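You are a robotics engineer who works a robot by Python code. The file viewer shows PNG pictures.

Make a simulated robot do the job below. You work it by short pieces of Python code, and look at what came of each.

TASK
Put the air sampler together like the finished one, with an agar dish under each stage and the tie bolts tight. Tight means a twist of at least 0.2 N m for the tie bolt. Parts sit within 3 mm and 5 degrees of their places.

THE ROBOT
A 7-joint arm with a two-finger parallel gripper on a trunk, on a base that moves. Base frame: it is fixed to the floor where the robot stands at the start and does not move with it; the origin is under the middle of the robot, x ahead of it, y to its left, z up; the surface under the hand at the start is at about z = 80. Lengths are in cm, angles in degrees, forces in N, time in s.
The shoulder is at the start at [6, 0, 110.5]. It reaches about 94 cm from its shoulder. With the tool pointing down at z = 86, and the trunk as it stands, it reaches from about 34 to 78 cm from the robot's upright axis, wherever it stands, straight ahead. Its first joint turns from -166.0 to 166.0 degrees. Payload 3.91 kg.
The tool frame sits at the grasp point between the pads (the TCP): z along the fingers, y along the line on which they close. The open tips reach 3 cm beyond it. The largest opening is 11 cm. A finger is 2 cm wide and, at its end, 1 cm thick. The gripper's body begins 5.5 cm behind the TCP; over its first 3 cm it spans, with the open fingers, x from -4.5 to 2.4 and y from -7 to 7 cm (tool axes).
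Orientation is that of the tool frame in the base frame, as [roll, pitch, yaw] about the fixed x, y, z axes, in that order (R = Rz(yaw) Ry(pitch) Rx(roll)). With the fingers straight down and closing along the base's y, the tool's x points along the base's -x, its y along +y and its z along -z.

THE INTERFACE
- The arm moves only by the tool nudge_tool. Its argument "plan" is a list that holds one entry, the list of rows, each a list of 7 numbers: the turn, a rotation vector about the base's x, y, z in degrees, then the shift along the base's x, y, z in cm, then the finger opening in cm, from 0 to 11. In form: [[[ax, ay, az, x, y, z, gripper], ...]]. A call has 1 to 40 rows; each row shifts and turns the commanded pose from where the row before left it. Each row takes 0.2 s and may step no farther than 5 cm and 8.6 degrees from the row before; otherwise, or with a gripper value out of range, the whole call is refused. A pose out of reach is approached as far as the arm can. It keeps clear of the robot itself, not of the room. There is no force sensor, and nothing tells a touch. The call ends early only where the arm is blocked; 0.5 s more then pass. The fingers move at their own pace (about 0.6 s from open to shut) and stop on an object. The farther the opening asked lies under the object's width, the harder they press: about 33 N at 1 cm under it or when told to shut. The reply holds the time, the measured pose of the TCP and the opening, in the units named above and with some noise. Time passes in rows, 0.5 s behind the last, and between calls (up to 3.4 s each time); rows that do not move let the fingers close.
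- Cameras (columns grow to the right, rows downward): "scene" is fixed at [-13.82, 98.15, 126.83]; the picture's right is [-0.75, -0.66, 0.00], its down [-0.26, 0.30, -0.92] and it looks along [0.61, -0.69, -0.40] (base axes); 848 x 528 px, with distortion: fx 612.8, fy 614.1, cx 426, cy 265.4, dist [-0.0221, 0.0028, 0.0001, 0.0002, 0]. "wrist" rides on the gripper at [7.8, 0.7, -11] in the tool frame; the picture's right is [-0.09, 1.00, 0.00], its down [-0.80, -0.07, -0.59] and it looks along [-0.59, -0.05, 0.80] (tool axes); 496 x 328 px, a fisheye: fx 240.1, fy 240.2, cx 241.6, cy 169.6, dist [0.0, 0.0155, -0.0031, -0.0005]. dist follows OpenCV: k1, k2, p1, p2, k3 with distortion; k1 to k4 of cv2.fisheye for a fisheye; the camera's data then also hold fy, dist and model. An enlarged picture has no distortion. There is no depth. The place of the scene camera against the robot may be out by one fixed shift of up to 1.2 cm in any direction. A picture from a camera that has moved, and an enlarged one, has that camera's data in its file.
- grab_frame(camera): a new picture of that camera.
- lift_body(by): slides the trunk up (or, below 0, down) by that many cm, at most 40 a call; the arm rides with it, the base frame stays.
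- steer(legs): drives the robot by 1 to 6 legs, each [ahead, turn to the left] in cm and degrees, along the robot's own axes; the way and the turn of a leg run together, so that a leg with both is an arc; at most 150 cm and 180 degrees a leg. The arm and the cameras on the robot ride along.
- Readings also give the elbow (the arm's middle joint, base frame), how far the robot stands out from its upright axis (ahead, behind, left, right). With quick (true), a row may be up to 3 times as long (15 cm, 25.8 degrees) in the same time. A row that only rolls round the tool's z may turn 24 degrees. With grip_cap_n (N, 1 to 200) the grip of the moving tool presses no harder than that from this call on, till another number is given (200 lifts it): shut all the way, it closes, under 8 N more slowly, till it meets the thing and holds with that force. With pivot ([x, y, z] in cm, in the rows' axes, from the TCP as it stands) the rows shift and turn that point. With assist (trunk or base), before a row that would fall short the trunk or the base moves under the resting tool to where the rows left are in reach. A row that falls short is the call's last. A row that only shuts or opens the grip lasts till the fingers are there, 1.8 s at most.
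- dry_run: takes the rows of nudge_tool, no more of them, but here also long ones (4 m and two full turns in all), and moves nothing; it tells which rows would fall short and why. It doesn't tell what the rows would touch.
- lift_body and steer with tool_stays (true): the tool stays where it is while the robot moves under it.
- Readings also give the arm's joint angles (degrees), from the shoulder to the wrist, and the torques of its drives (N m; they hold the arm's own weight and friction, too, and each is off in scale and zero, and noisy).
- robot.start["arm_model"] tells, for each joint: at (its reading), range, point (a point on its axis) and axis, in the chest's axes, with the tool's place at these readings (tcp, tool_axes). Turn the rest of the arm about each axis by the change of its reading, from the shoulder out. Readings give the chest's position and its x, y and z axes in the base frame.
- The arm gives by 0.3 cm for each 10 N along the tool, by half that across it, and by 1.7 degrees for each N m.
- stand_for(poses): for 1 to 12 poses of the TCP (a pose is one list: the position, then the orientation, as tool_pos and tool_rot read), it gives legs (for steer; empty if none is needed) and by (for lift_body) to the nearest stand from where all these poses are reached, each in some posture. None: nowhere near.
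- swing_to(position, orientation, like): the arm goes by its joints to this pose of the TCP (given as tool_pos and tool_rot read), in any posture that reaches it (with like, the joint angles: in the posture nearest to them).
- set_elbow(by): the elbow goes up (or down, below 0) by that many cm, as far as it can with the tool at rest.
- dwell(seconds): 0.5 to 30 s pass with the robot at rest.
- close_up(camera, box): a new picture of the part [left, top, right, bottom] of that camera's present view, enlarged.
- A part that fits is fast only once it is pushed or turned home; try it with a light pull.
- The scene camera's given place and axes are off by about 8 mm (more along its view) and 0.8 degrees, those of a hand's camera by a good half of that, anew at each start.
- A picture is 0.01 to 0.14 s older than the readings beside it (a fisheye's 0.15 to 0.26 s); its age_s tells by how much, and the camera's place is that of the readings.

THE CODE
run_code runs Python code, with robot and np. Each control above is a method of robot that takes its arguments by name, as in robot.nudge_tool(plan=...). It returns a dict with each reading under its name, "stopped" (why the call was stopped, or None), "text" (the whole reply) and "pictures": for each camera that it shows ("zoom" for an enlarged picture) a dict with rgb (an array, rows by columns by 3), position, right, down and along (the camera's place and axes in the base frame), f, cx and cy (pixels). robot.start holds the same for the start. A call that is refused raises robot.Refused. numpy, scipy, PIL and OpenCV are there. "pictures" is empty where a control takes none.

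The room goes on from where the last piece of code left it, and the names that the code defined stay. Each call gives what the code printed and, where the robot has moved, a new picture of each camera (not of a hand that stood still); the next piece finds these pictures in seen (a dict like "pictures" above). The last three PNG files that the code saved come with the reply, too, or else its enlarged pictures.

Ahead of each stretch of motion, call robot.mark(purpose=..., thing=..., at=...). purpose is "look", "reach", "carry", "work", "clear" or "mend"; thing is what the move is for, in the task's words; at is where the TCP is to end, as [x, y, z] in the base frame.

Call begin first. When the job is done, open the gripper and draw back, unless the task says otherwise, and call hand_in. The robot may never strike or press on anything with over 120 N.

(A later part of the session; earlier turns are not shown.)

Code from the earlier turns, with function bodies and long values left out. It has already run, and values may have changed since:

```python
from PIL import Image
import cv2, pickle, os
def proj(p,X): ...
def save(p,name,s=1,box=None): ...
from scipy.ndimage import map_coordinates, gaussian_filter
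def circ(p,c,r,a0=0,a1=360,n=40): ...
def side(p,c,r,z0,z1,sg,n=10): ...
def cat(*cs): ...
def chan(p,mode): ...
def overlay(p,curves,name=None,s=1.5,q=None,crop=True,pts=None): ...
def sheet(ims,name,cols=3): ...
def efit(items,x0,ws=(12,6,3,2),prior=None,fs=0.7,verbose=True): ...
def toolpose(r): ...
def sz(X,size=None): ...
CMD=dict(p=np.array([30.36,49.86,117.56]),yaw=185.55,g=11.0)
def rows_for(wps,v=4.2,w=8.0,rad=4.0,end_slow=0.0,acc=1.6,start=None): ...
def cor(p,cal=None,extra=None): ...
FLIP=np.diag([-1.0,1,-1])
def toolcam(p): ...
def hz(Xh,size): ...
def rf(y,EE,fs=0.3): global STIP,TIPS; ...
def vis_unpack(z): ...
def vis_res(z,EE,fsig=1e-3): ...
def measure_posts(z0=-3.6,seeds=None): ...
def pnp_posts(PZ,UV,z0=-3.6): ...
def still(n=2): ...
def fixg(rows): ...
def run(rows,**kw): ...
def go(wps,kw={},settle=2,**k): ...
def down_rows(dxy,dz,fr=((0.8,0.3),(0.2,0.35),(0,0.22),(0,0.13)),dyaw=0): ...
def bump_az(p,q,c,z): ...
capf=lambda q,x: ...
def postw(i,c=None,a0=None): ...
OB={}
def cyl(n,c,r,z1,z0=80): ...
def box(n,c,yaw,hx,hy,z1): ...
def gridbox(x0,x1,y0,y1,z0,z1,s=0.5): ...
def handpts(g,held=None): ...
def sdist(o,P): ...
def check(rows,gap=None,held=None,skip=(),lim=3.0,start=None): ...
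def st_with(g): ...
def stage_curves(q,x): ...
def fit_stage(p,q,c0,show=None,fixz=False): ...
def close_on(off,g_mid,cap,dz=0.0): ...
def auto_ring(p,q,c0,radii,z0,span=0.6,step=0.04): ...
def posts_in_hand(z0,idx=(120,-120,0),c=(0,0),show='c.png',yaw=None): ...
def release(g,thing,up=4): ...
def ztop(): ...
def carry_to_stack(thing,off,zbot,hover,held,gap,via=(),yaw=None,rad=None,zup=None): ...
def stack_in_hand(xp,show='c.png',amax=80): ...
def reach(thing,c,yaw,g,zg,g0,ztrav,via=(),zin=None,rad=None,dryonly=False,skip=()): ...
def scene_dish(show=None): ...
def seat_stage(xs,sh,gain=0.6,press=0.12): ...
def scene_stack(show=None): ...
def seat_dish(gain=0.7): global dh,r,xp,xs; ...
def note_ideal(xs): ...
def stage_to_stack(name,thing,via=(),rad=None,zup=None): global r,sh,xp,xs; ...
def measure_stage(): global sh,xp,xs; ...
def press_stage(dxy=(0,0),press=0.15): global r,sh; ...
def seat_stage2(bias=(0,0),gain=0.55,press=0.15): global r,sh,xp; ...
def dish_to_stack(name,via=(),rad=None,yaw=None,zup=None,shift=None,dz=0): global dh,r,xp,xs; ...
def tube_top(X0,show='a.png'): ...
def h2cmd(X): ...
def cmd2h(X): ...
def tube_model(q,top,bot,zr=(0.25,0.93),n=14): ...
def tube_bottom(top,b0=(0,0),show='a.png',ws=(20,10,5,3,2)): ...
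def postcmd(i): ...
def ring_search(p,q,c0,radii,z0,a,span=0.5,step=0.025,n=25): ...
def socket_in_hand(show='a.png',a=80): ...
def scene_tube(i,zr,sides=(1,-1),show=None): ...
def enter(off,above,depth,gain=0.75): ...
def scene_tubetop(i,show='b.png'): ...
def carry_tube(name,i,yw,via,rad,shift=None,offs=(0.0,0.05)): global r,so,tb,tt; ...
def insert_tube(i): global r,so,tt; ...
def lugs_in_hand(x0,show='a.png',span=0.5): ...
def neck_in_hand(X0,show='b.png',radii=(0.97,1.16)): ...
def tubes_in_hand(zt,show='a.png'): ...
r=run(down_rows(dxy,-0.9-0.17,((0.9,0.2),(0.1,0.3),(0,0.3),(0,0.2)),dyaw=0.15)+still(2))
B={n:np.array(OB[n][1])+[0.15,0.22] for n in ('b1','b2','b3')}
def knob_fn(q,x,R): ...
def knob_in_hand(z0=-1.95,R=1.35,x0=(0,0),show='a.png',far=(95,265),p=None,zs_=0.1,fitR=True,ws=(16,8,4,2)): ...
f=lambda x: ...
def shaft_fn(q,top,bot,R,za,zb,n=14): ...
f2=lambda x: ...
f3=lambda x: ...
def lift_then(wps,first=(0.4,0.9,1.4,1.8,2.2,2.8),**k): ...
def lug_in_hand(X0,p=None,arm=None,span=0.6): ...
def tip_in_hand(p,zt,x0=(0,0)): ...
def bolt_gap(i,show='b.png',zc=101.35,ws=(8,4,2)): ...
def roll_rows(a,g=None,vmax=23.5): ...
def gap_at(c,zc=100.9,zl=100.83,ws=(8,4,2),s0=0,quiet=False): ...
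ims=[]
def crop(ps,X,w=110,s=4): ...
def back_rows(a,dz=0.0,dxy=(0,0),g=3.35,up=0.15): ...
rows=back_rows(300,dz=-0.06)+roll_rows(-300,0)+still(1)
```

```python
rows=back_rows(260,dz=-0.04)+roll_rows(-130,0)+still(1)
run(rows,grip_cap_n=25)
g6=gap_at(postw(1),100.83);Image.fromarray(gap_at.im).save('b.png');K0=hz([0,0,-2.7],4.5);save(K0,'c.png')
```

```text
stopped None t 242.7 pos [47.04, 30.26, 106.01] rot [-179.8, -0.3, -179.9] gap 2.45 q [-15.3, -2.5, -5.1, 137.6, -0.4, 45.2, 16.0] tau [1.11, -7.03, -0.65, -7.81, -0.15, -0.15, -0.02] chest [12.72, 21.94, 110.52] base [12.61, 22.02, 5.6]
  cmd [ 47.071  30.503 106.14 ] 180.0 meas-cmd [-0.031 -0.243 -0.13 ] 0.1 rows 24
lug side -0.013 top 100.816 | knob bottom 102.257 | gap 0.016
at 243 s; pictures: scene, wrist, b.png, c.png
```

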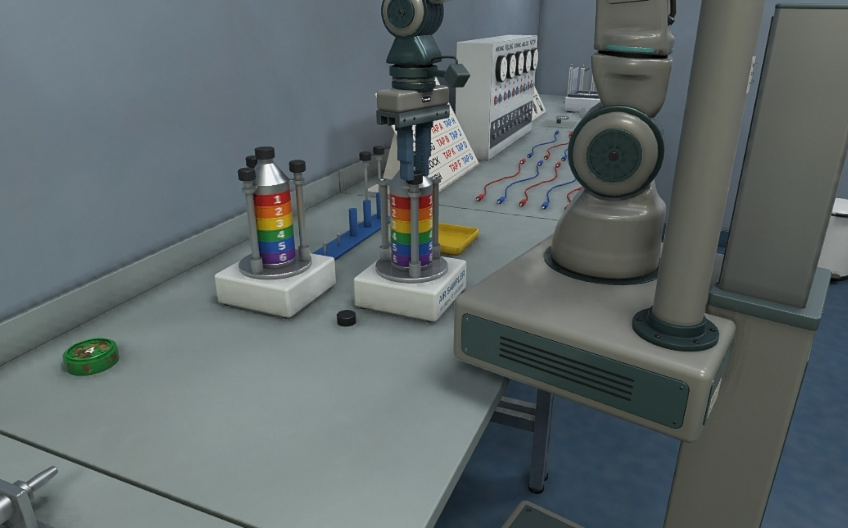

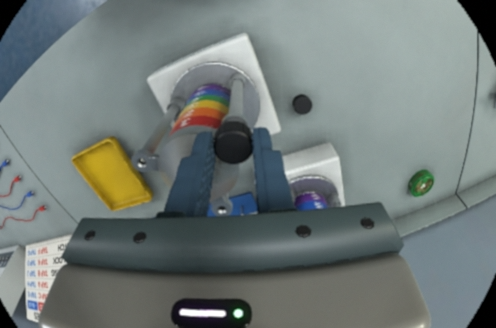

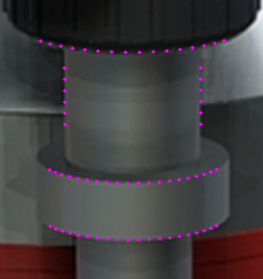

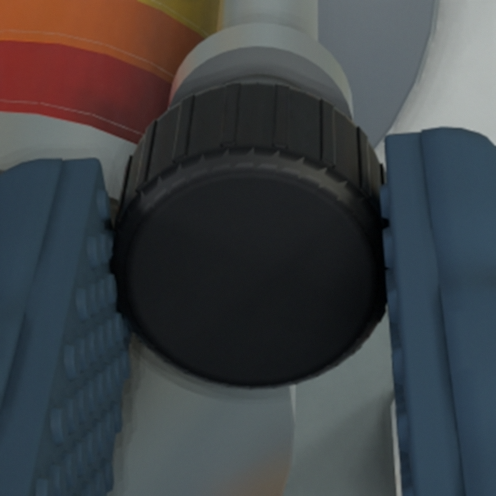

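```python
print([k for k in r.keys()])
def tau7(): 
    for k in r:
        if 'torq' in k: return r[k][6]
def q7():
    for k in r:
        if 'angle' in k: return r[k][6]
LOG=[]
def snug(step=20,lim=0.12,amax=120,gmin=None):
    a=0
    while a<amax:
        run([[0,0,-step/2,0,0,0,0]]*2);a+=step;LOG.append((CMD['yaw'],tau7()))
        if tau7()>lim or r['stopped']: break
    return a
snug()
g7=gap_at(postw(1),100.83);K1=hz([0,0,-2.7],4.5);sheet([K0['rgb'],K1['rgb']],'c.png');print(LOG)
```

```text
cmd [ 0.009 -0.213 -0.15 ] -0.2 rows 2
stopped None t 246.4 pos [47.06, 30.39, 105.94] rot [-179.8, -0.5, 79.8] gap 2.45 q [-10.9, -2.6, -1.3, 137.8, 0.7, 44.8, 114.9] tau [1.31, -7.93, -1.04, -7.34, -0.42, 0.17, 0.04] chest [12.75, 21.96, 110.52] base [12.61, 22.02, 5.6]
  cmd [ 47.071  30.503 106.14 ] 80.0 meas-cmd [-0.011 -0.113 -0.2  ] -0.2 rows 2
stopped None t 247.2 pos [47.07, 30.38, 105.94] rot [-179.7, -0.5, 59.9] gap 2.45 q [-10.0, -2.6, -0.4, 137.8, 0.7, 44.7, 134.9] tau [1.19, -8.74, -0.36, -8.32, -0.19, -0.34, -0.06] chest [12.74, 21.95, 110.52] base [12.61, 22.02, 5.6]
  cmd [ 47.071  30.503 106.14 ] 60.0 meas-cmd [-0.001 -0.123 -0.2  ] -0.1 rows 2
lug side -0.011 top 100.761 | knob bottom 102.223 | gap 0.037
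[{'stopped': None, 'text': "time: 243.5\ntool_pos: [47.05, 30.27, 106.0]\ntool_rot: [-179.9, -0.4, 159.9]\nfinger_gap: 2.45\njoint angles: [-14.4, -2.5, -4.4, 137.6, -0.1, 45.2, 35.9]\njoint torques: [1.28, -7.22, -0.7, -7.69, -0.3, -0.2, -0.07]\nelbow: [20.97, 22.83, 148.74]\njoints allow a turn about the tool's z of: [130.0, -210.0]\ntrunk travel left (down, up): [-55.1, 5.9]\nrobot x, y, heading: [12.61, 22.02, 5.6]\nstands out: [40.3, 25.0, 25.8, 25.8]\nchest position: [12.72, 21.95, 110.52]\nchest axes: [[0.9952, 0.0977, 0.0002], [-0.0977, 0.9952, -0.0004], [-0.0002, 0.0004, 1.0]]", 'time': 243.5, 'tool_pos': [47.05, 30.27, 106.0], 'tool_rot': [-179.9, -0.4, 159.9], 'finger_gap': 2.45, 'joint angles': [-14.4, -2.5, -4.4, 137.6, -0.1, 45.2, 35.9], 'joint torques': [1.28, -7.22, -0.7, -7.69, -0.3, -0.2, -0.07], 'elbow': [20.97, 22.83, 148.74], "joints allow a turn about the tool's z of": [130.0, -210.0], 'trunk travel left (down, up)': [-55.1, 5.9], 'robot x, y, heading': [12.61, 22.02, 5.6], 'stands out': [40.3, 25.0, 25.8, 25.8], 'chest position': [12.72, 21.95, 110.52], 'chest axes': [[0.9952, 0.0977, 0.0002], [-0.0977, 0.9952, -0.0004], [-0.0002, 0.0004, 1.0]]}, (np.float64(160.0), -0.07), {'stopped': None, 'text': "time: 244.2\ntool_pos: [47.06, 30.29, 106.0]\ntool_rot: [-179.7, -0.1, 139.8]\nfinger_gap: 2.45\njoint angles: [-13.6, -2.5, -3.6, 137.6, -0.1, 45.2, 55.9]\njoint torques: [0.88, -6.94, -0.43, -7.6, -0.36, -0.12, -0.1]\nelbow: [20.97, 22.83, 148.74]\njoints allow a turn about the tool's z of: [110.0, -230.0]\ntrunk travel left (down, up): [-55.1, 5.9]\nrobot x, y, heading: [12.61, 22.02, 5.6]\nstands out: [40.7, 25.0, 25.8, 25.8]\nchest position: [12.72, 21.94, 110.52]\nchest axes: [[0.9952, 0.0974, 0.0002], [-0.0974, 0.9952, -0.0004], [-0.0002, 0.0003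, 1.0]]", 'time': 244.2, 'tool_pos': [47.06, 30.29, 106.0], 'tool_rot': [-179.7, -0.1, 139.8], 'finger_gap': 2.45, 'joint angles': [-13.6, -2.5, -3.6, 137.6, -0.1, 45.2, 55.9], 'joint torques': [0.88, -6.94, -0.43, -7.6, -0.36, -0.12, -0.1], 'elbow': [20.97, 22.83, 148.74], "joints allow a turn about the tool's z of": [110.0, -230.0], 'trunk travel left (down, up)': [-55.1, 5.9], 'robot x, y, heading': [12.61, 22.02, 5.6], 'stands out': [40.7, 25.0, 25.8, 25.8], 'chest position': [12.72, 21.94, 110.52], 'chest axes': [[0.9952, 0.0974, 0.0002], [-0.0974, 0.9952, -0.0004], [-0.0002, 0.0003, 1.0]]}, (np.float64(140.0), -0.1), {'stopped': None, 'text': "time: 244.9\ntool_pos: [47.07, 30.29, 105.99]\ntool_rot: [-179.7, -0.3, 119.7]\nfinger_gap: 2.45\njoint angles: [-12.7, -2.5, -2.8, 137.7, 0.2, 45.1, 75.5]\njoint torques: [1.76, -8.09, -1.18, -7.46, -0.46, 0.19, 0.0]\nelbow: [20.7, 22.7, 148.55]\njoints allow a turn about the tool's z of: [90.0, -250.0]\ntrunk travel left (down, up): [-55.1, 5.9]\nrobot x, y, heading: [12.61, 22.02, 5.6]\nstands out: [41.1, 25.0, 25.8, 25.8]\nchest position: [12.75, 21.97, 110.52]\nchest axes: [[0.9952, 0.0976, -0.0002], [-0.0976, 0.9952, -0.0005], [0.0001, 0.0006, 1.0]]", 'time': 244.9, 'tool_pos': [47.07, 30.29, 105.99], 'tool_rot': [-179.7, -0.3, 119.7], 'finger_gap': 2.45, 'joint angles': [-12.7, -2.5, -2.8, 137.7, 0.2, 45.1, 75.5], 'joint torques': [1.76, -8.09, -1.18, -7.46, -0.46, 0.19, 0.0], 'elbow': [20.7, 22.7, 148.55], "joints allow a turn about the tool's z of": [90.0, -250.0], 'trunk travel left (down, up)': [-55.1, 5.9], 'robot x, y, heading': [12.61, 22.02, 5.6], 'stands out': [41.1, 25.0, 25.8, 25.8], 'chest position': [12.75, 21.97, 110.52], 'chest axes': [[0.9952, 0.0976, -0.0002], [-0.0976, 0.9952, -0.0005], [0.0001, 0.0006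, 1.0]]}, (np.float64(120.0), 0.0), {'stopped': None, 'text': "time: 245.7\ntool_pos: [47.08, 30.29, 105.99]\ntool_rot: [-179.8, -0.4, 99.8]\nfinger_gap: 2.45\njoint angles: [-11.9, -2.5, -2.0, 137.7, 0.3, 45.0, 95.4]\njoint torques: [1.22, -8.53, -0.91, -8.3, -0.26, -0.17, -0.05]\nelbow: [20.7, 22.7, 148.55]\njoints allow a turn about the tool's z of: [70.0, -270.0]\ntrunk travel left (down, up): [-55.1, 5.9]\nrobot x, y, heading: [12.61, 22.02, 5.6]\nstands out: [40.7, 25.0, 25.8, 25.8]\nchest position: [12.73, 21.94, 110.52]\nchest axes: [[0.9952, 0.0974, 0.0001], [-0.0974, 0.9952, -0.0003], [-0.0001, 0.0003, 1.0]]", 'time': 245.7, 'tool_pos': [47.08, 30.29, 105.99], 'tool_rot': [-179.8, -0.4, 99.8], 'finger_gap': 2.45, 'joint angles': [-11.9, -2.5, -2.0, 137.7, 0.3, 45.0, 95.4], 'joint torques': [1.22, -8.53, -0.91, -8.3, -0.26, -0.17, -0.05], 'elbow': [20.7, 22.7, 148.55], "joints allow a turn about the tool's z of": [70.0, -270.0], 'trunk travel left (down, up)': [-55.1, 5.9], 'robot x, y, heading': [12.61, 22.02, 5.6], 'stands out': [40.7, 25.0, 25.8, 25.8], 'chest position': [12.73, 21.94, 110.52], 'chest axes': [[0.9952, 0.0974, 0.0001], [-0.0974, 0.9952, -0.0003], [-0.0001, 0.0003, 1.0]]}, (np.float64(100.0), -0.05), {'stopped': None, 'text': "time: 246.4\ntool_pos: [47.06, 30.39, 105.94]\ntool_rot: [-179.8, -0.5, 79.8]\nfinger_gap: 2.45\njoint angles: [-10.9, -2.6, -1.3, 137.8, 0.7, 44.8, 114.9]\njoint torques: [1.31, -7.93, -1.04, -7.34, -0.42, 0.17, 0.04]\nelbow: [20.45, 22.98, 148.53]\njoints allow a turn about the tool's z of: [50.0, -290.0]\ntrunk travel left (down, up): [-55.1, 5.9]\nrobot x, y, heading: [12.61, 22.02, 5.6]\nstands out: [41.0, 25.0, 25.8, 25.8]\nchest position: [12.75, 21.96, 110.52]\nchest axes: [[0.9952, 0.0975, -0.0001], [-0.0975, 0.9952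, -0.0005], [0.0001, 0.0005, 1.0]]", 'time': 246.4, 'tool_pos': [47.06, 30.39, 105.94], 'tool_rot': [-179.8, -0.5, 79.8], 'finger_gap': 2.45, 'joint angles': [-10.9, -2.6, -1.3, 137.8, 0.7, 44.8, 114.9], 'joint torques': [1.31, -7.93, -1.04, -7.34, -0.42, 0.17, 0.04], 'elbow': [20.45, 22.98, 148.53], "joints allow a turn about the tool's z of": [50.0, -290.0], 'trunk travel left (down, up)': [-55.1, 5.9], 'robot x, y, heading': [12.61, 22.02, 5.6], 'stands out': [41.0, 25.0, 25.8, 25.8], 'chest position': [12.75, 21.96, 110.52], 'chest axes': [[0.9952, 0.0975, -0.0001], [-0.0975, 0.9952, -0.0005], [0.0001, 0.0005, 1.0]]}, (np.float64(80.0), 0.04), {'stopped': None, 'text': "time: 247.2\ntool_pos: [47.07, 30.38, 105.94]\ntool_rot: [-179.7, -0.5, 59.9]\nfinger_gap: 2.45\njoint angles: [-10.0, -2.6, -0.4, 137.8, 0.7, 44.7, 134.9]\njoint torques: [1.19, -8.74, -0.36, -8.32, -0.19, -0.34, -0.06]\nelbow: [20.52, 22.79, 148.71]\njoints allow a turn about the tool's z of: [30.0, -310.0]\ntrunk travel left (down, up): [-55.1, 5.9]\nrobot x, y, heading: [12.61, 22.02, 5.6]\nstands out: [42.5, 25.0, 25.8, 25.8]\nchest position: [12.74, 21.95, 110.52]\nchest axes: [[0.9952, 0.0974, 0.0], [-0.0974, 0.9952, -0.0003], [0.0, 0.0003, 1.0]]", 'time': 247.2, 'tool_pos': [47.07, 30.38, 105.94], 'tool_rot': [-179.7, -0.5, 59.9], 'finger_gap': 2.45, 'joint angles': [-10.0, -2.6, -0.4, 137.8, 0.7, 44.7, 134.9], 'joint torques': [1.19, -8.74, -0.36, -8.32, -0.19, -0.34, -0.06], 'elbow': [20.52, 22.79, 148.71], "joints allow a turn about the tool's z of": [30.0, -310.0], 'trunk travel left (down, up)': [-55.1, 5.9], 'robot x, y, heading': [12.61, 22.02, 5.6], 'stands out': [42.5, 25.0, 25.8, 25.8], 'chest position': [12.74, 21.95, 110.52], 'chest axes': [[0.9952, 0.0974, 0.0], [-0.0974, 0.9952,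 -0.0003], [0.0, 0.0003, 1.0]]}, (np.float64(60.0), -0.06)]
at 247 s; pictures: scene, wrist, c.png
```

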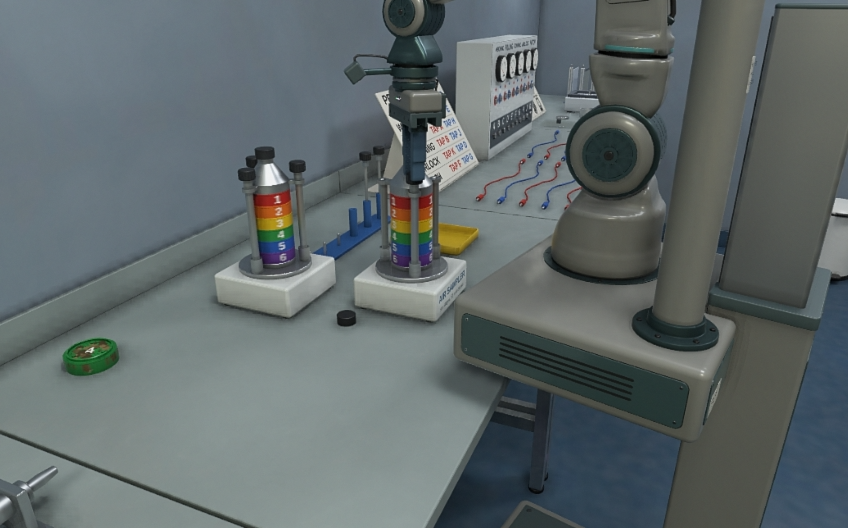

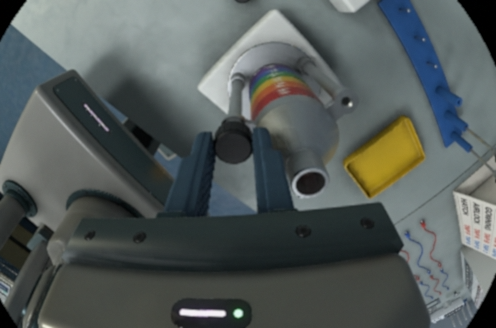

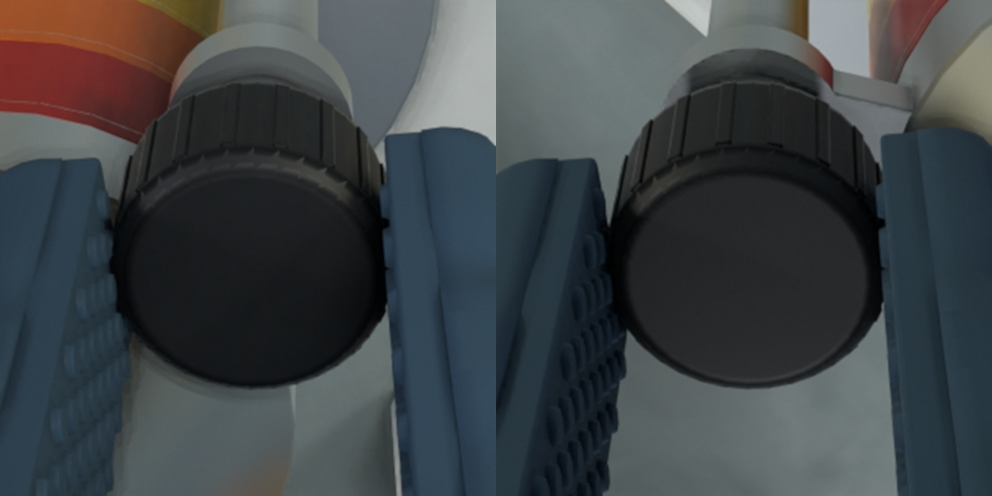

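```python
ps=sz([*postw(1),102.3]);old=bolt_gap.ps
save(ps,'a.png',1.5)
a=cv2.cvtColor(ps['rgb'],cv2.COLOR_RGB2GRAY);b=cv2.cvtColor(old['rgb'],cv2.COLOR_RGB2GRAY)
save(np.dstack([a,b,b]),'b.png',1.5)
gap_at(postw(1),100.80,ws=(4,2));Image.fromarray(gap_at.im).save('c.png')
```

```text
lug side -0.011 top 100.761 | knob bottom 102.223 | gap 0.037
at 247 s; pictures: a.png, b.png, c.png
```

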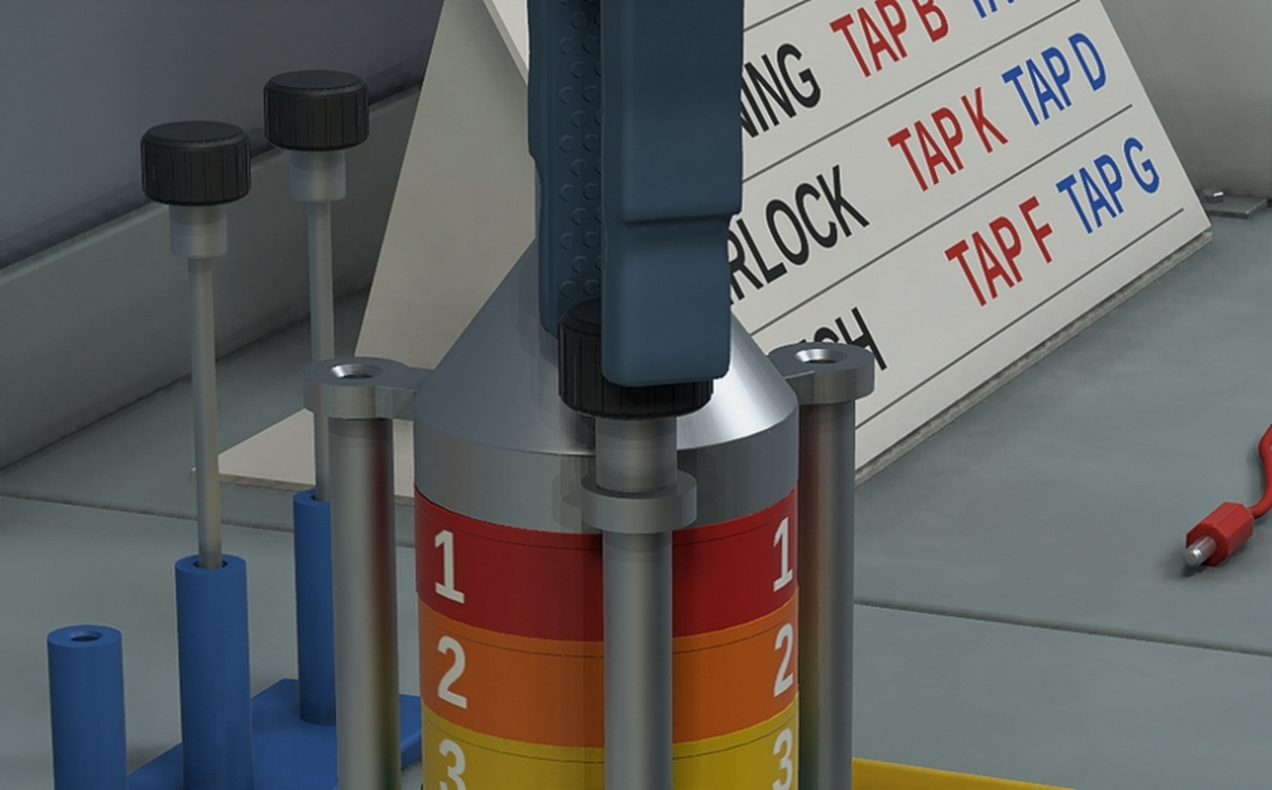

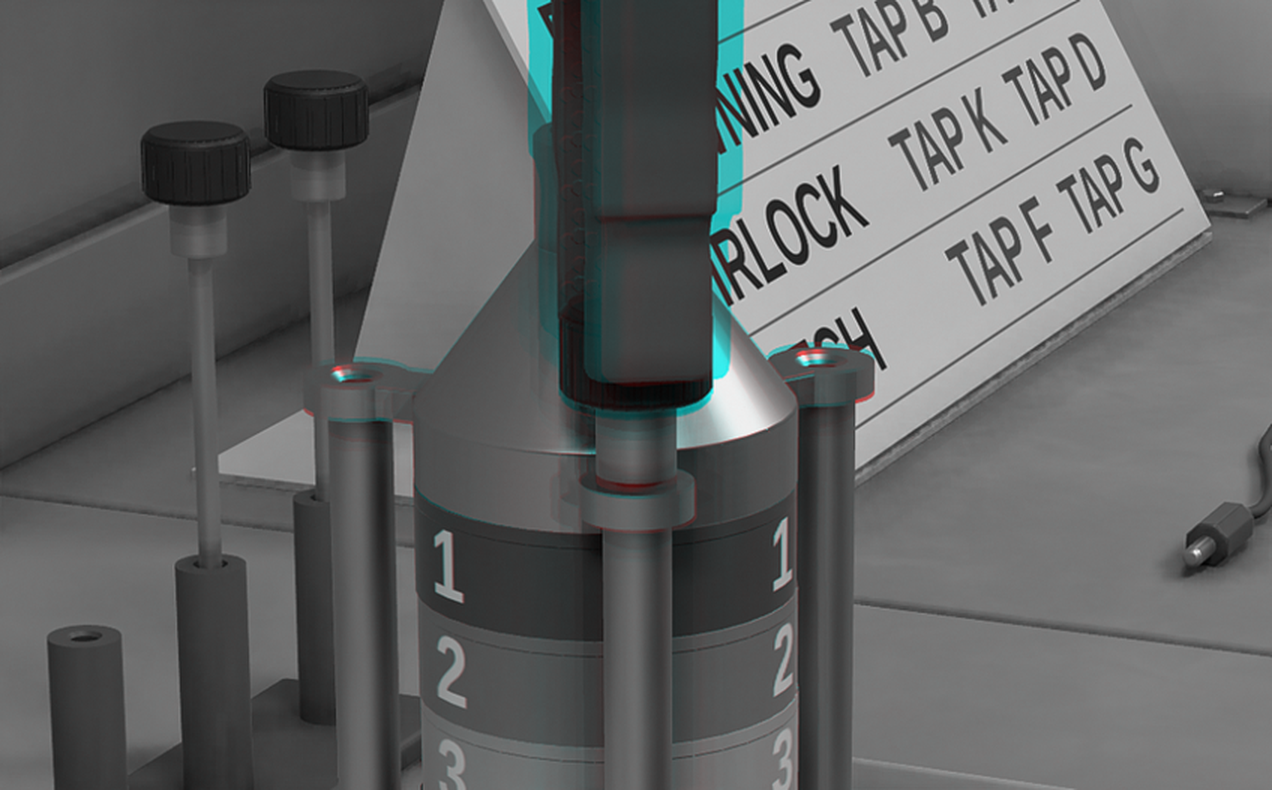

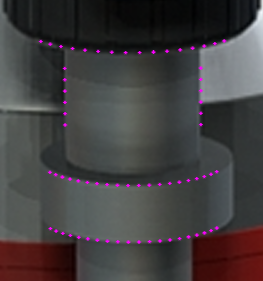

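```python
LOG=[]
REF=old
robot.mark(purpose='mend',thing='tie bolt',at=list(CMD['p']))
run(roll_rows(110,0)+still(1))
def diffpic(name='b.png'):
    ps=sz([*postw(1),102.3]);a=cv2.cvtColor(ps['rgb'],cv2.COLOR_RGB2GRAY);b=cv2.cvtColor(REF['rgb'],cv2.COLOR_RGB2GRAY)
    save(np.dstack([a,b,b]),name,1.5);return ps
ps=diffpic();gap_at(postw(1),100.82,ws=(4,2))
```

```text
stopped None t 248.7 pos [47.01, 30.37, 105.97] rot [-180.0, -0.3, 169.7] gap 2.45 q [-13.2, -2.5, -3.1, 137.7, -0.2, 45.1, 26.1] tau [0.44, -7.99, -0.42, -7.68, -0.51, -0.38, -0.08] chest [12.72, 21.95, 110.52] base [12.61, 22.02, 5.6]
  cmd [ 47.071  30.503 106.14 ] 170.0 meas-cmd [-0.061 -0.133 -0.17 ] -0.3 rows 7
lug side -0.006 top 100.814 | knob bottom 102.255 | gap 0.016
at 249 s; pictures: scene, wrist, b.png
```

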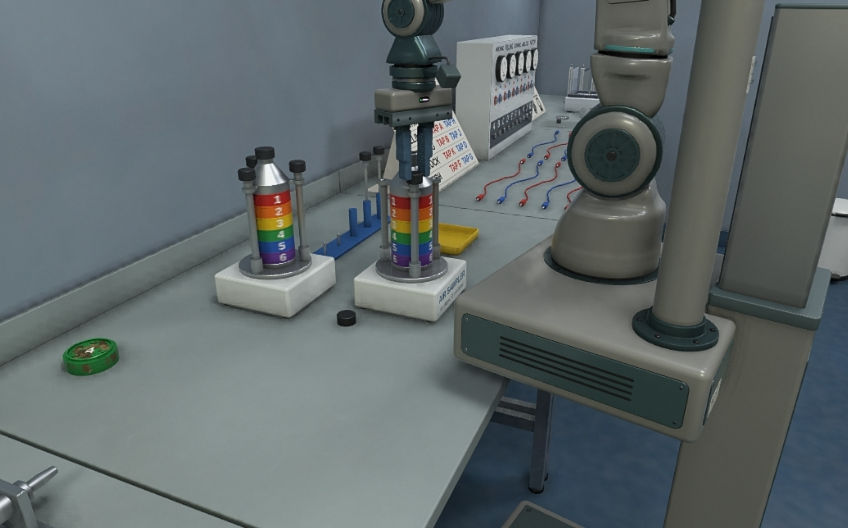

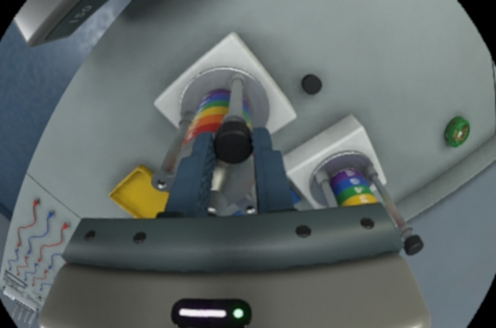

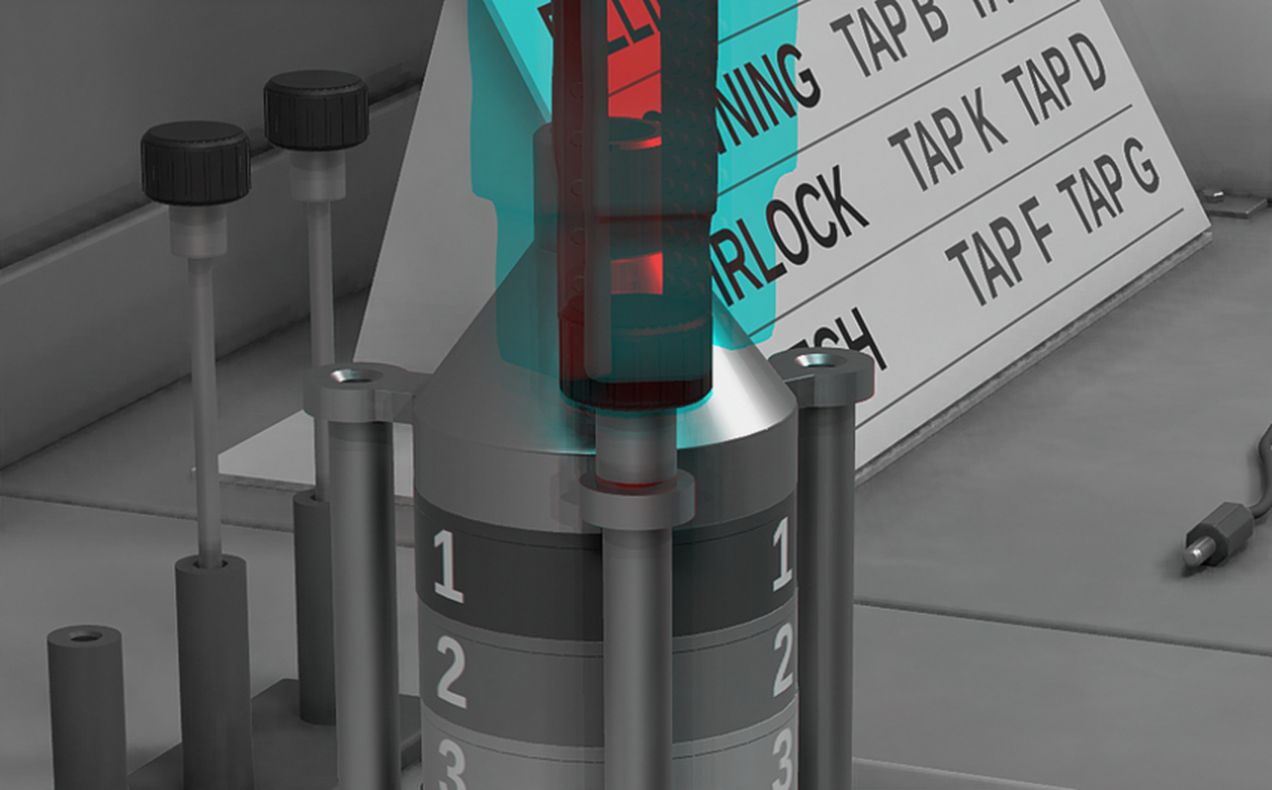

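```python
OB.pop('b1',None);cyl('knob1',postw(1),1.33,103.9)
c=B['b2']+[0.32,-0.22];st=st_with(3.5);p0=CMD['p'].copy()
rows=rows_for([(p0[0],p0[1],112.0,172,3.6),(c[0],c[1],107.5,262,4.6),(c[0],c[1],99.8,262,4.6)],start=st,rad=[2.0,4],end_slow=0.5)
check(rows,start=st);print(len(rows))
release(3.5,'tie bolt',6)
robot.mark(purpose='reach',thing='tie bolt',at=[c[0],c[1],99.8])
run(rows+still(2))
p=hz([0,0,-2.3],5);save(p,'b.png')
def knob_search(p,z0):
    q=toolcam(p);A=chan(p,'gray')[...,0];gy,gx=np.gradient(A);best=(-1,)
    X,T=cat(circ(q,[0,0,z0-0.17],1.3,100,260,30),circ(q,[0,0,z0-1.4],1.3,-60,60,20))
    uv=proj(q,X);t=proj(q,X+0.01*T)-uv;t/=np.linalg.norm(t,axis=1)[:,None]
    for dx in np.arange(-0.7,0.71,0.03):
        for dy in np.arange(-0.7,0.71,0.03):
            uv=proj(q,X+[dx,dy,0]).T[::-1]
            g=np.abs(map_coordinates(gx,uv,order=1)*t[:,1]-map_coordinates(gy,uv,order=1)*t[:,0]);sc=np.sqrt(g.clip(0,8)).mean()
            if sc>best[0]: best=(sc,dx,dy)
    return best[1:]
z0=97.8-r['tool_pos'][2];k=knob_in_hand(z0=z0,R=1.3,x0=knob_search(p,z0),p=p,ws=(6,4,2))
```

```text
clearance {'knob1': (0.21, 0), 'b2': (0.49, 17), 'cone7': (1.28, 0), 'cone8': (1.3, 0), 'cone6': (1.34, 0), 'cone9': (1.39, 0), 'cone5': (1.46, 0), 'cone10': (1.54, 0), 'cone4': (1.63, 0), 'cone11': (1.73, 0), 'cone3': (1.84, 0), 'neck': (1.84, 2), 'cone12': (1.91, 0), 'cone2': (2.07, 0), 'cone1': (2.32, 0), 'cone0': (2.57, 0), 'lug1': (2.63, 0)}
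18
stopped None t 249.3 pos [47.13, 30.24, 106.16] rot [-180.0, -0.3, 169.7] gap 3.46 q [-13.1, -2.4, -3.2, 137.5, -0.2, 45.1, 25.9] tau [0.27, -7.28, 0.02, -6.88, -0.06, 0.02, -0.05] chest [12.74, 21.93, 110.52] base [12.62, 22.02, 5.6]
  cmd [ 47.071  30.503 106.14 ] 170.0 meas-cmd [ 0.059 -0.263  0.02 ] -0.3 rows 1
stopped None t 253.4 pos [82.41, 6.94, 99.48] rot [-180.0, 0.1, -98.1] gap 4.59 q [16.8, 52.0, -4.8, 62.5, 4.3, 65.6, -97.9] tau [-0.07, -26.35, -0.65, -8.23, -0.02, 0.03, -0.02] chest [12.67, 21.86, 110.62] base [12.61, 22.02, 5.6]
  cmd [82.52  7.08 99.8 ] 262.0 meas-cmd [-0.11 -0.14 -0.32] -0.1 rows 20
fit [(0.24, 32, 36), (0.56, 23, 26)]
knob [-0.024  0.025 -1.676  1.293]
at 253 s; pictures: scene, wrist, b.png, a.png
```

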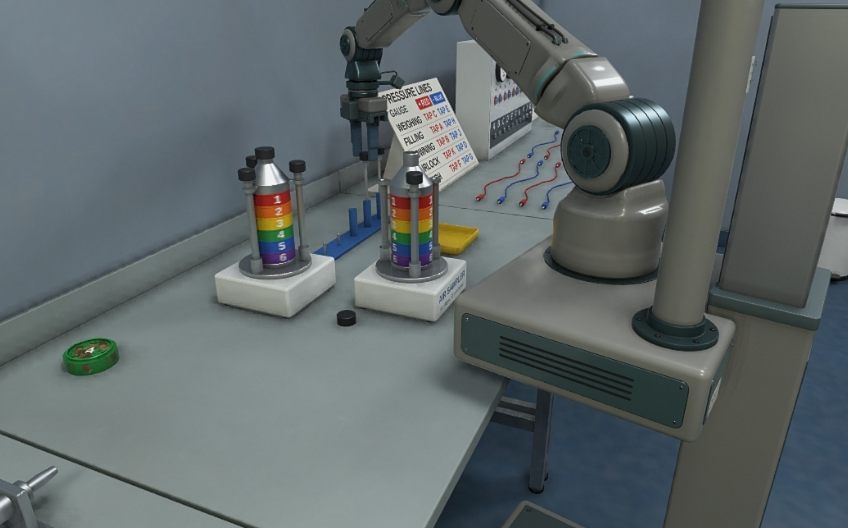

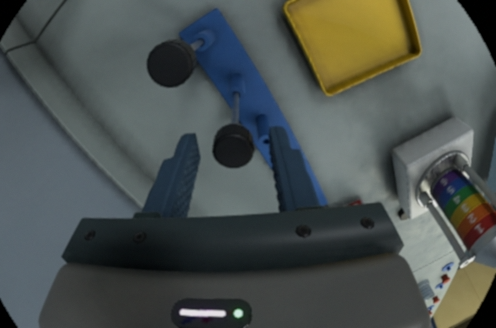

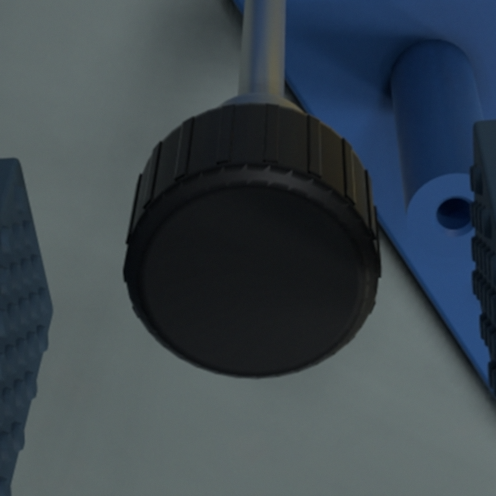

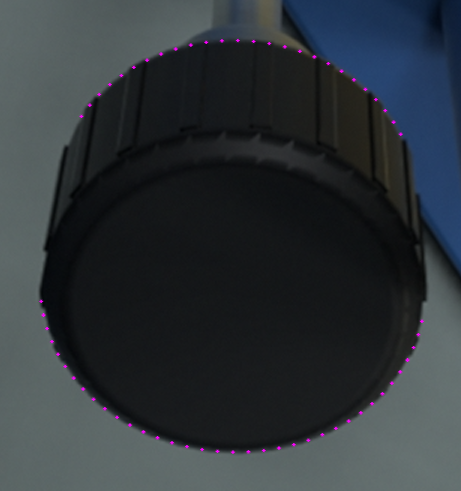

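```python
Rm=toolpose(r)[1]@FLIP
X3=Rm.T@np.r_[B['b3']-B['b2'],0]+[0,0,-1.75];p3=hz(X3,5);q3=toolcam(p3)
c3=ring_search(p3,q3,[X3[0],X3[1],-1.92],[1.3],-1.92,180,span=0.7,step=0.04)
x3=efit([(p3,lambda x:(q3,)+circ(q3,[x[0],x[1],-1.92],x[2],60,300,36),'rgb')],[*c3,1.3],ws=(8,4,2));print(X3,x3)
overlay(p3,[circ(q3,[x3[0],x3[1],-1.92],x3[2],60,300,36)],'b.png',q=q3)
B3=h2cmd([x3[0],x3[1],-1.75])[:2];print('b3 cmd',B3)
robot.mark(purpose='reach',thing='tie bolt',at=[82.5,7.08,99.95])
close_on(np.array([0.0,0.02]),3.4,25,dz=0.17)
k=knob_in_hand(z0=-1.9,R=1.3,x0=(0,0),far=(135,225),ws=(8,4,2))
OB.pop('b2',None);p0=CMD['p'].copy()
P0=np.array([55.47,28.69])+(np.array([47.07,30.47])-[47.05,30.58])*0.5
rowsC=lift_then([(p0[0],p0[1],116,CMD['yaw'],0),(66,20.5,125.0,300,0),(P0[0],P0[1],125.0,320,0),(P0[0],P0[1],121.3,320,0)],rad=[4,7,2.5],end_slow=0.5)
print(len(rowsC));check(rowsC,gap=2.6,held=[(0.3,-19.0,-3)],lim=5)
```

```text
fit [(0.38, 29, 36)]
[-5.742 -2.807 -1.74 ] [-5.754 -2.824  1.289]
b3 cmd [84.505  0.988]
stopped None t 254.7 pos [82.59, 6.86, 99.75] rot [179.9, 0.1, -98.1] gap 2.49 q [16.9, 52.0, -4.8, 62.1, 4.2, 66.1, -98.0] tau [0.2, -25.88, -0.34, -7.94, 0.07, -0.04, -0.08] chest [12.68, 21.86, 110.62] base [12.61, 22.02, 5.6]
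  cmd [82.5    7.083 99.97 ] 262.0 meas-cmd [ 0.09  -0.223 -0.22 ] -0.1 rows 2
fit [(0.13, 36, 36), (0.61, 22, 26)]
knob [ 0.033  0.017 -1.897  1.305]
19
clearance {'lug0': (1.45, 18), 'cone1': (1.93, 18), 'cone2': (1.95, 18), 'cone0': (1.96, 18), 'cone3': (2.01, 18), 'tube0': (2.1, 18), 'cone4': (2.12, 18), 'cone5': (2.26, 18), 'cone6': (2.44, 18), 'cone7': (2.63, 18), 'cone8': (2.81, 17), 'stack': (2.82, 18), 'cone9': (3.0, 18), 'cone10': (3.18, 17), 'cone11': (3.37, 18), 'b3': (3.46, 0), 'neck': (3.56, 18), 'cone12': (3.56, 18)}
at 255 s; pictures: scene, wrist, b.png, a.png
```

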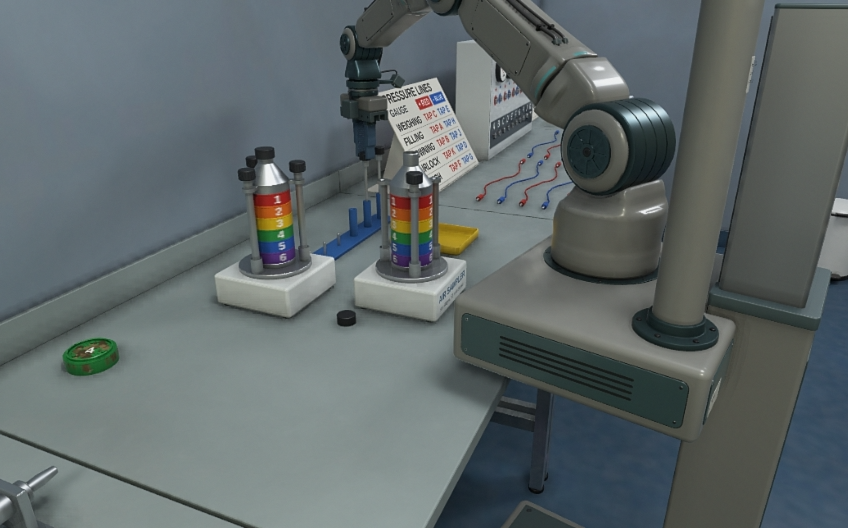

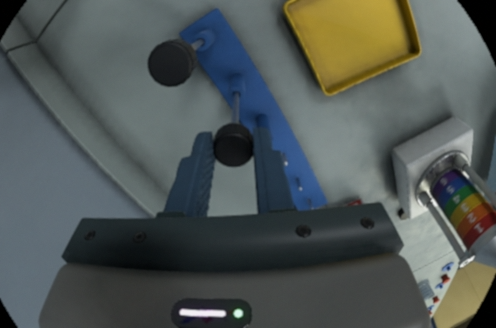

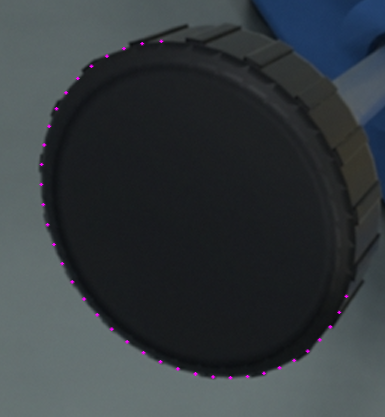

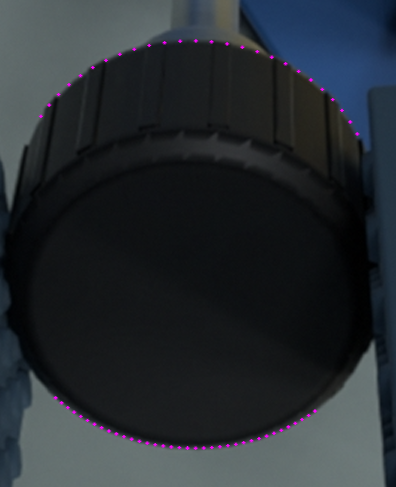

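```python
robot.mark(purpose='carry',thing='tie bolt',at=[P0[0],P0[1],121.3])
run(rowsC+still(3))
def tip_vs_lug(i):
    c=np.array(postw(i));ps=sz([*c,102]);qs=cor(ps)
    k=knob_in_hand(z0=-1.9,R=1.3,far=(135,225),ws=(8,4,2),show=None)
    ZL=100.83-r['tool_pos'][2];ZT=-18.74
    L,cl,p=lug_in_hand([0,0,ZL]);T_,ct=tip_in_hand(p,ZT);print('lug',L,'tip',T_,'off',L[:2]-T_,'above',ZT-ZL)
    overlay(p,cl+ct,'a.png',q=toolcam(p),s=2.5)
    Rm=toolpose(r)[1]@FLIP
    overlay(ps,[circ(qs,[*c,100.83],0.99,0,350,24),circ(qs,[*c,100.83+ZT-ZL],0.2,-90,90,5)],'b.png',s=4)
    return L,T_,ZL,ZT
L,T_,ZL,ZT=tip_vs_lug(0)
```

```text
stopped None t 259.2 pos [55.59, 28.38, 121.09] rot [-179.7, -0.3, -40.3] gap 2.49 q [4.8, -1.6, 8.3, 109.3, 0.2, 71.9, -130.8] tau [0.31, -9.52, -0.01, -9.25, -0.01, 0.11, 0.01] chest [12.67, 21.83, 110.6] base [12.61, 22.02, 5.6]
  cmd [ 55.48   28.635 121.3  ] 320.0 meas-cmd [ 0.11  -0.255 -0.21 ] -0.3 rows 22
fit [(0.15, 36, 36), (0.46, 22, 26)]
knob [ 0.032  0.019 -1.897  1.308]
fit [(0.06, 35, 36)]
fit [(0.42, 12, 14), (2.51, 1, 14), (0.74, 8, 14)]
lug [0.301 0.029 0.493] tip [-0.305  0.084] off [ 0.606 -0.054] above 1.5200000000000067
at 259 s; pictures: scene, wrist, a.png, b.png
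```

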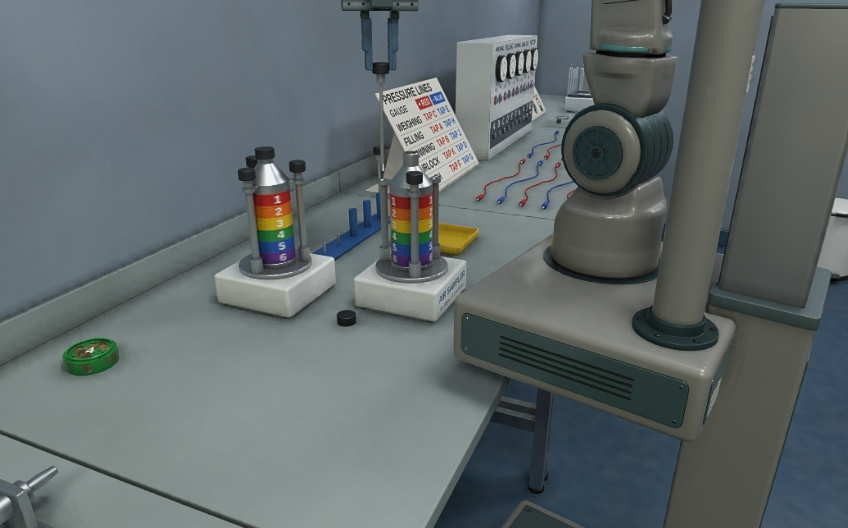

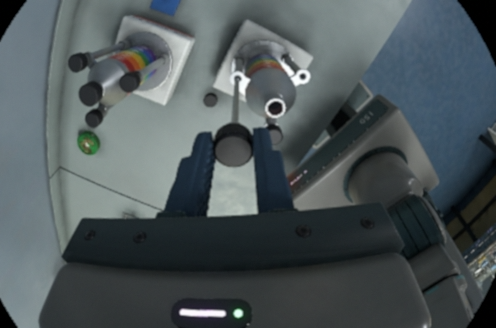

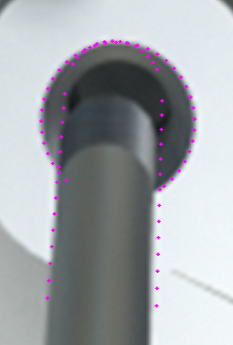

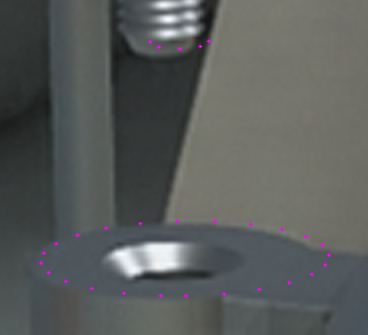

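```python
def tip_in_hand(p,zt,x0=(0.03,0.02),ws=(5,3,2)):
    q=toolcam(p)
    f=lambda x:shaft_fn(q,np.array([0,0,-2.0]),np.array([x[0],x[1],zt]),0.295,zt+0.2,zt+4)+[circ(q,[x[0],x[1],zt+0.1],0.295,-60,60,14)]
    x=efit([(p,lambda x,j=j:(q,)+f(x)[j],'rgb') for j in range(3)],x0,ws=ws)
    return x,f(x)
L,T_,ZL,ZT=tip_vs_lug(0)
```

```text
fit [(0.14, 36, 36), (0.45, 22, 26)]
knob [ 0.032  0.019 -1.897  1.308]
fit [(0.06, 35, 36)]
fit [(0.89, 10, 14), (0.57, 14, 14), (0.24, 14, 14)]
lug [0.301 0.029 0.493] tip [-0.002  0.015] off [0.303 0.014] above 1.5200000000000067
at 259 s; pictures: a.png, b.png
```

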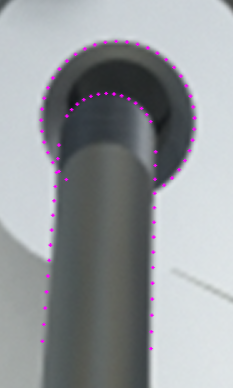

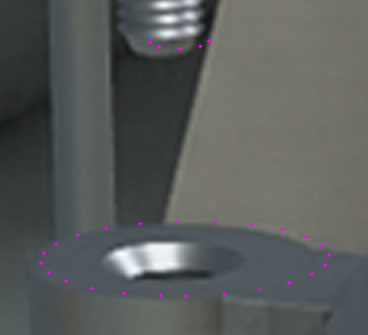

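```python
robot.mark(purpose='carry',thing='tie bolt',at=[55.28,28.8,118.8])
enter(L[:2]-T_,1.52,1.0,gain=0.8)
ZL=100.83-r['tool_pos'][2]
L,cl,p=lug_in_hand([0,0,ZL]);save(p,'a.png');diffpic()
k=knob_in_hand(z0=-1.9,R=1.3,far=(135,225),ws=(8,4,2),show=None)
Rm=toolpose(r)[1]@FLIP;dl=(Rm@np.array([L[0],L[1],ZL]))[:2];print('lug in hand',L,'world shift',dl,CMD['p'][:2]+dl)
```

```text
stopped None t 261.1 pos [55.18, 28.45, 118.69] rot [-179.6, -0.3, -40.2] gap 2.49 q [4.7, -1.2, 8.3, 113.3, 0.3, 67.5, -130.8] tau [0.06, -9.85, -0.19, -8.64, -0.08, 0.18, 0.01] chest [12.67, 21.83, 110.6] base [12.61, 22.02, 5.6]
  cmd [ 55.287  28.782 118.78 ] 320.0 meas-cmd [-0.107 -0.332 -0.09 ] -0.2 rows 9
fit [(0.11, 35, 36)]
fit [(0.12, 36, 36), (0.47, 22, 26)]
knob [ 0.031  0.019 -1.897  1.308]
lug in hand [ 0.023 -0.066  0.495] world shift [0.177 0.101] [55.464 28.883]
at 261 s; pictures: scene, wrist, a.png, b.png
```

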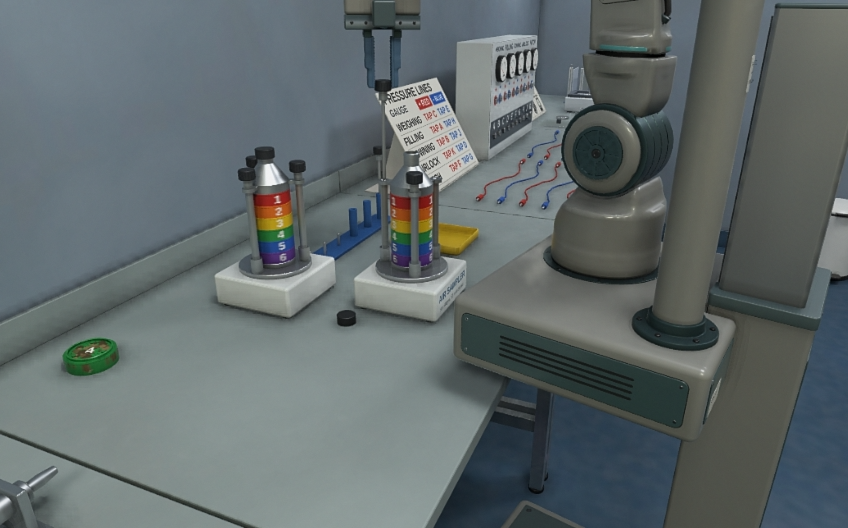

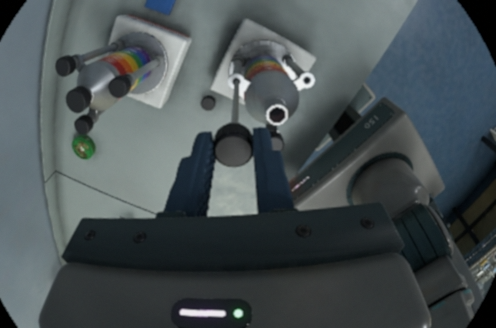

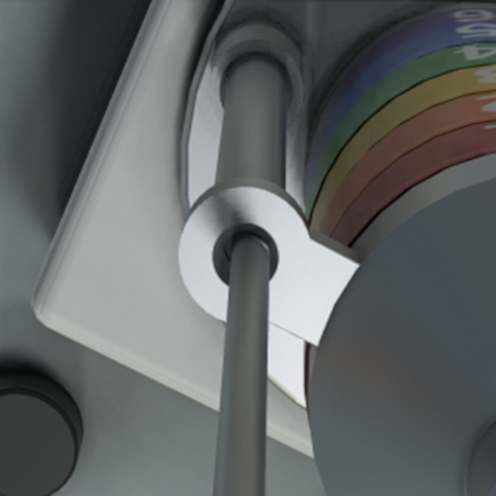

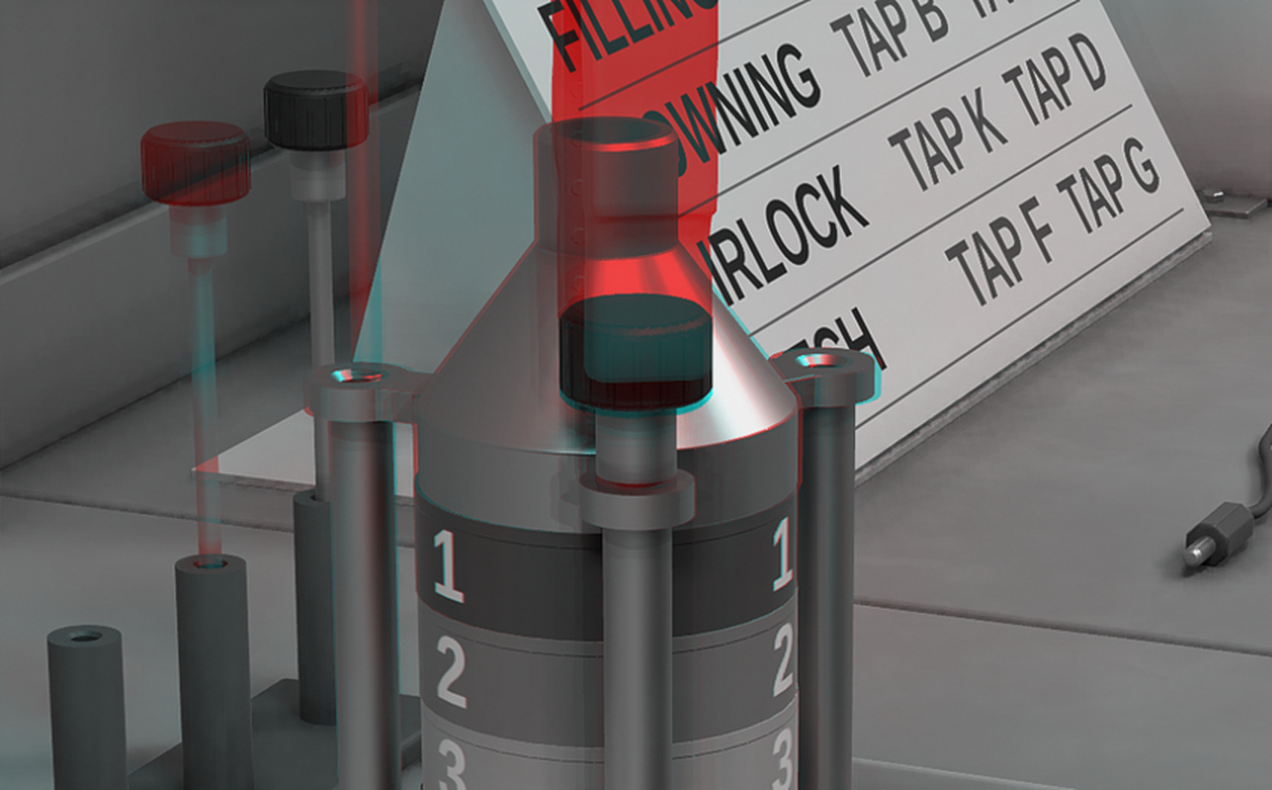

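```python
def lower_bolt(tg,z,yaw,early=0.45):
    d=np.array(tg)-CMD['p'][:2];st=dict(p=CMD['p']+[*(d*early),0],yaw=CMD['yaw'],g=0)
    rows=rows_for([(tg[0],tg[1],z,yaw,0)],v=1.8,acc=0.5,end_slow=1.0,start=st)
    for j in (0,1): rows[0][3+j]+=float(d[j]*early)
    robot.mark(purpose='carry',thing='tie bolt',at=[tg[0],tg[1],z]);return run(rows+still(2))
lower_bolt([55.49,28.74],106.12,340)
diffpic('a.png');g0=bolt_gap(0,'b.png',zc=101.25)
```

```text
stopped None t 264.0 pos [55.5, 28.6, 106.08] rot [-179.7, -0.2, -20.1] gap 2.49 q [4.7, 8.1, 9.1, 125.1, -1.6, 46.6, -148.8] tau [0.06, -11.37, -0.03, -5.8, -0.03, 0.14, -0.03] chest [12.67, 21.83, 110.6] base [12.61, 22.02, 5.6]
  cmd [ 55.49  28.74 106.12] 340.0 meas-cmd [ 0.01 -0.14 -0.04] -0.1 rows 14
lug side 0.028 top 100.814 | bolt side -0.039 collar 101.194 knob bottom 102.616 | gap 0.380
at 264 s; pictures: scene, wrist, a.png, b.png
```

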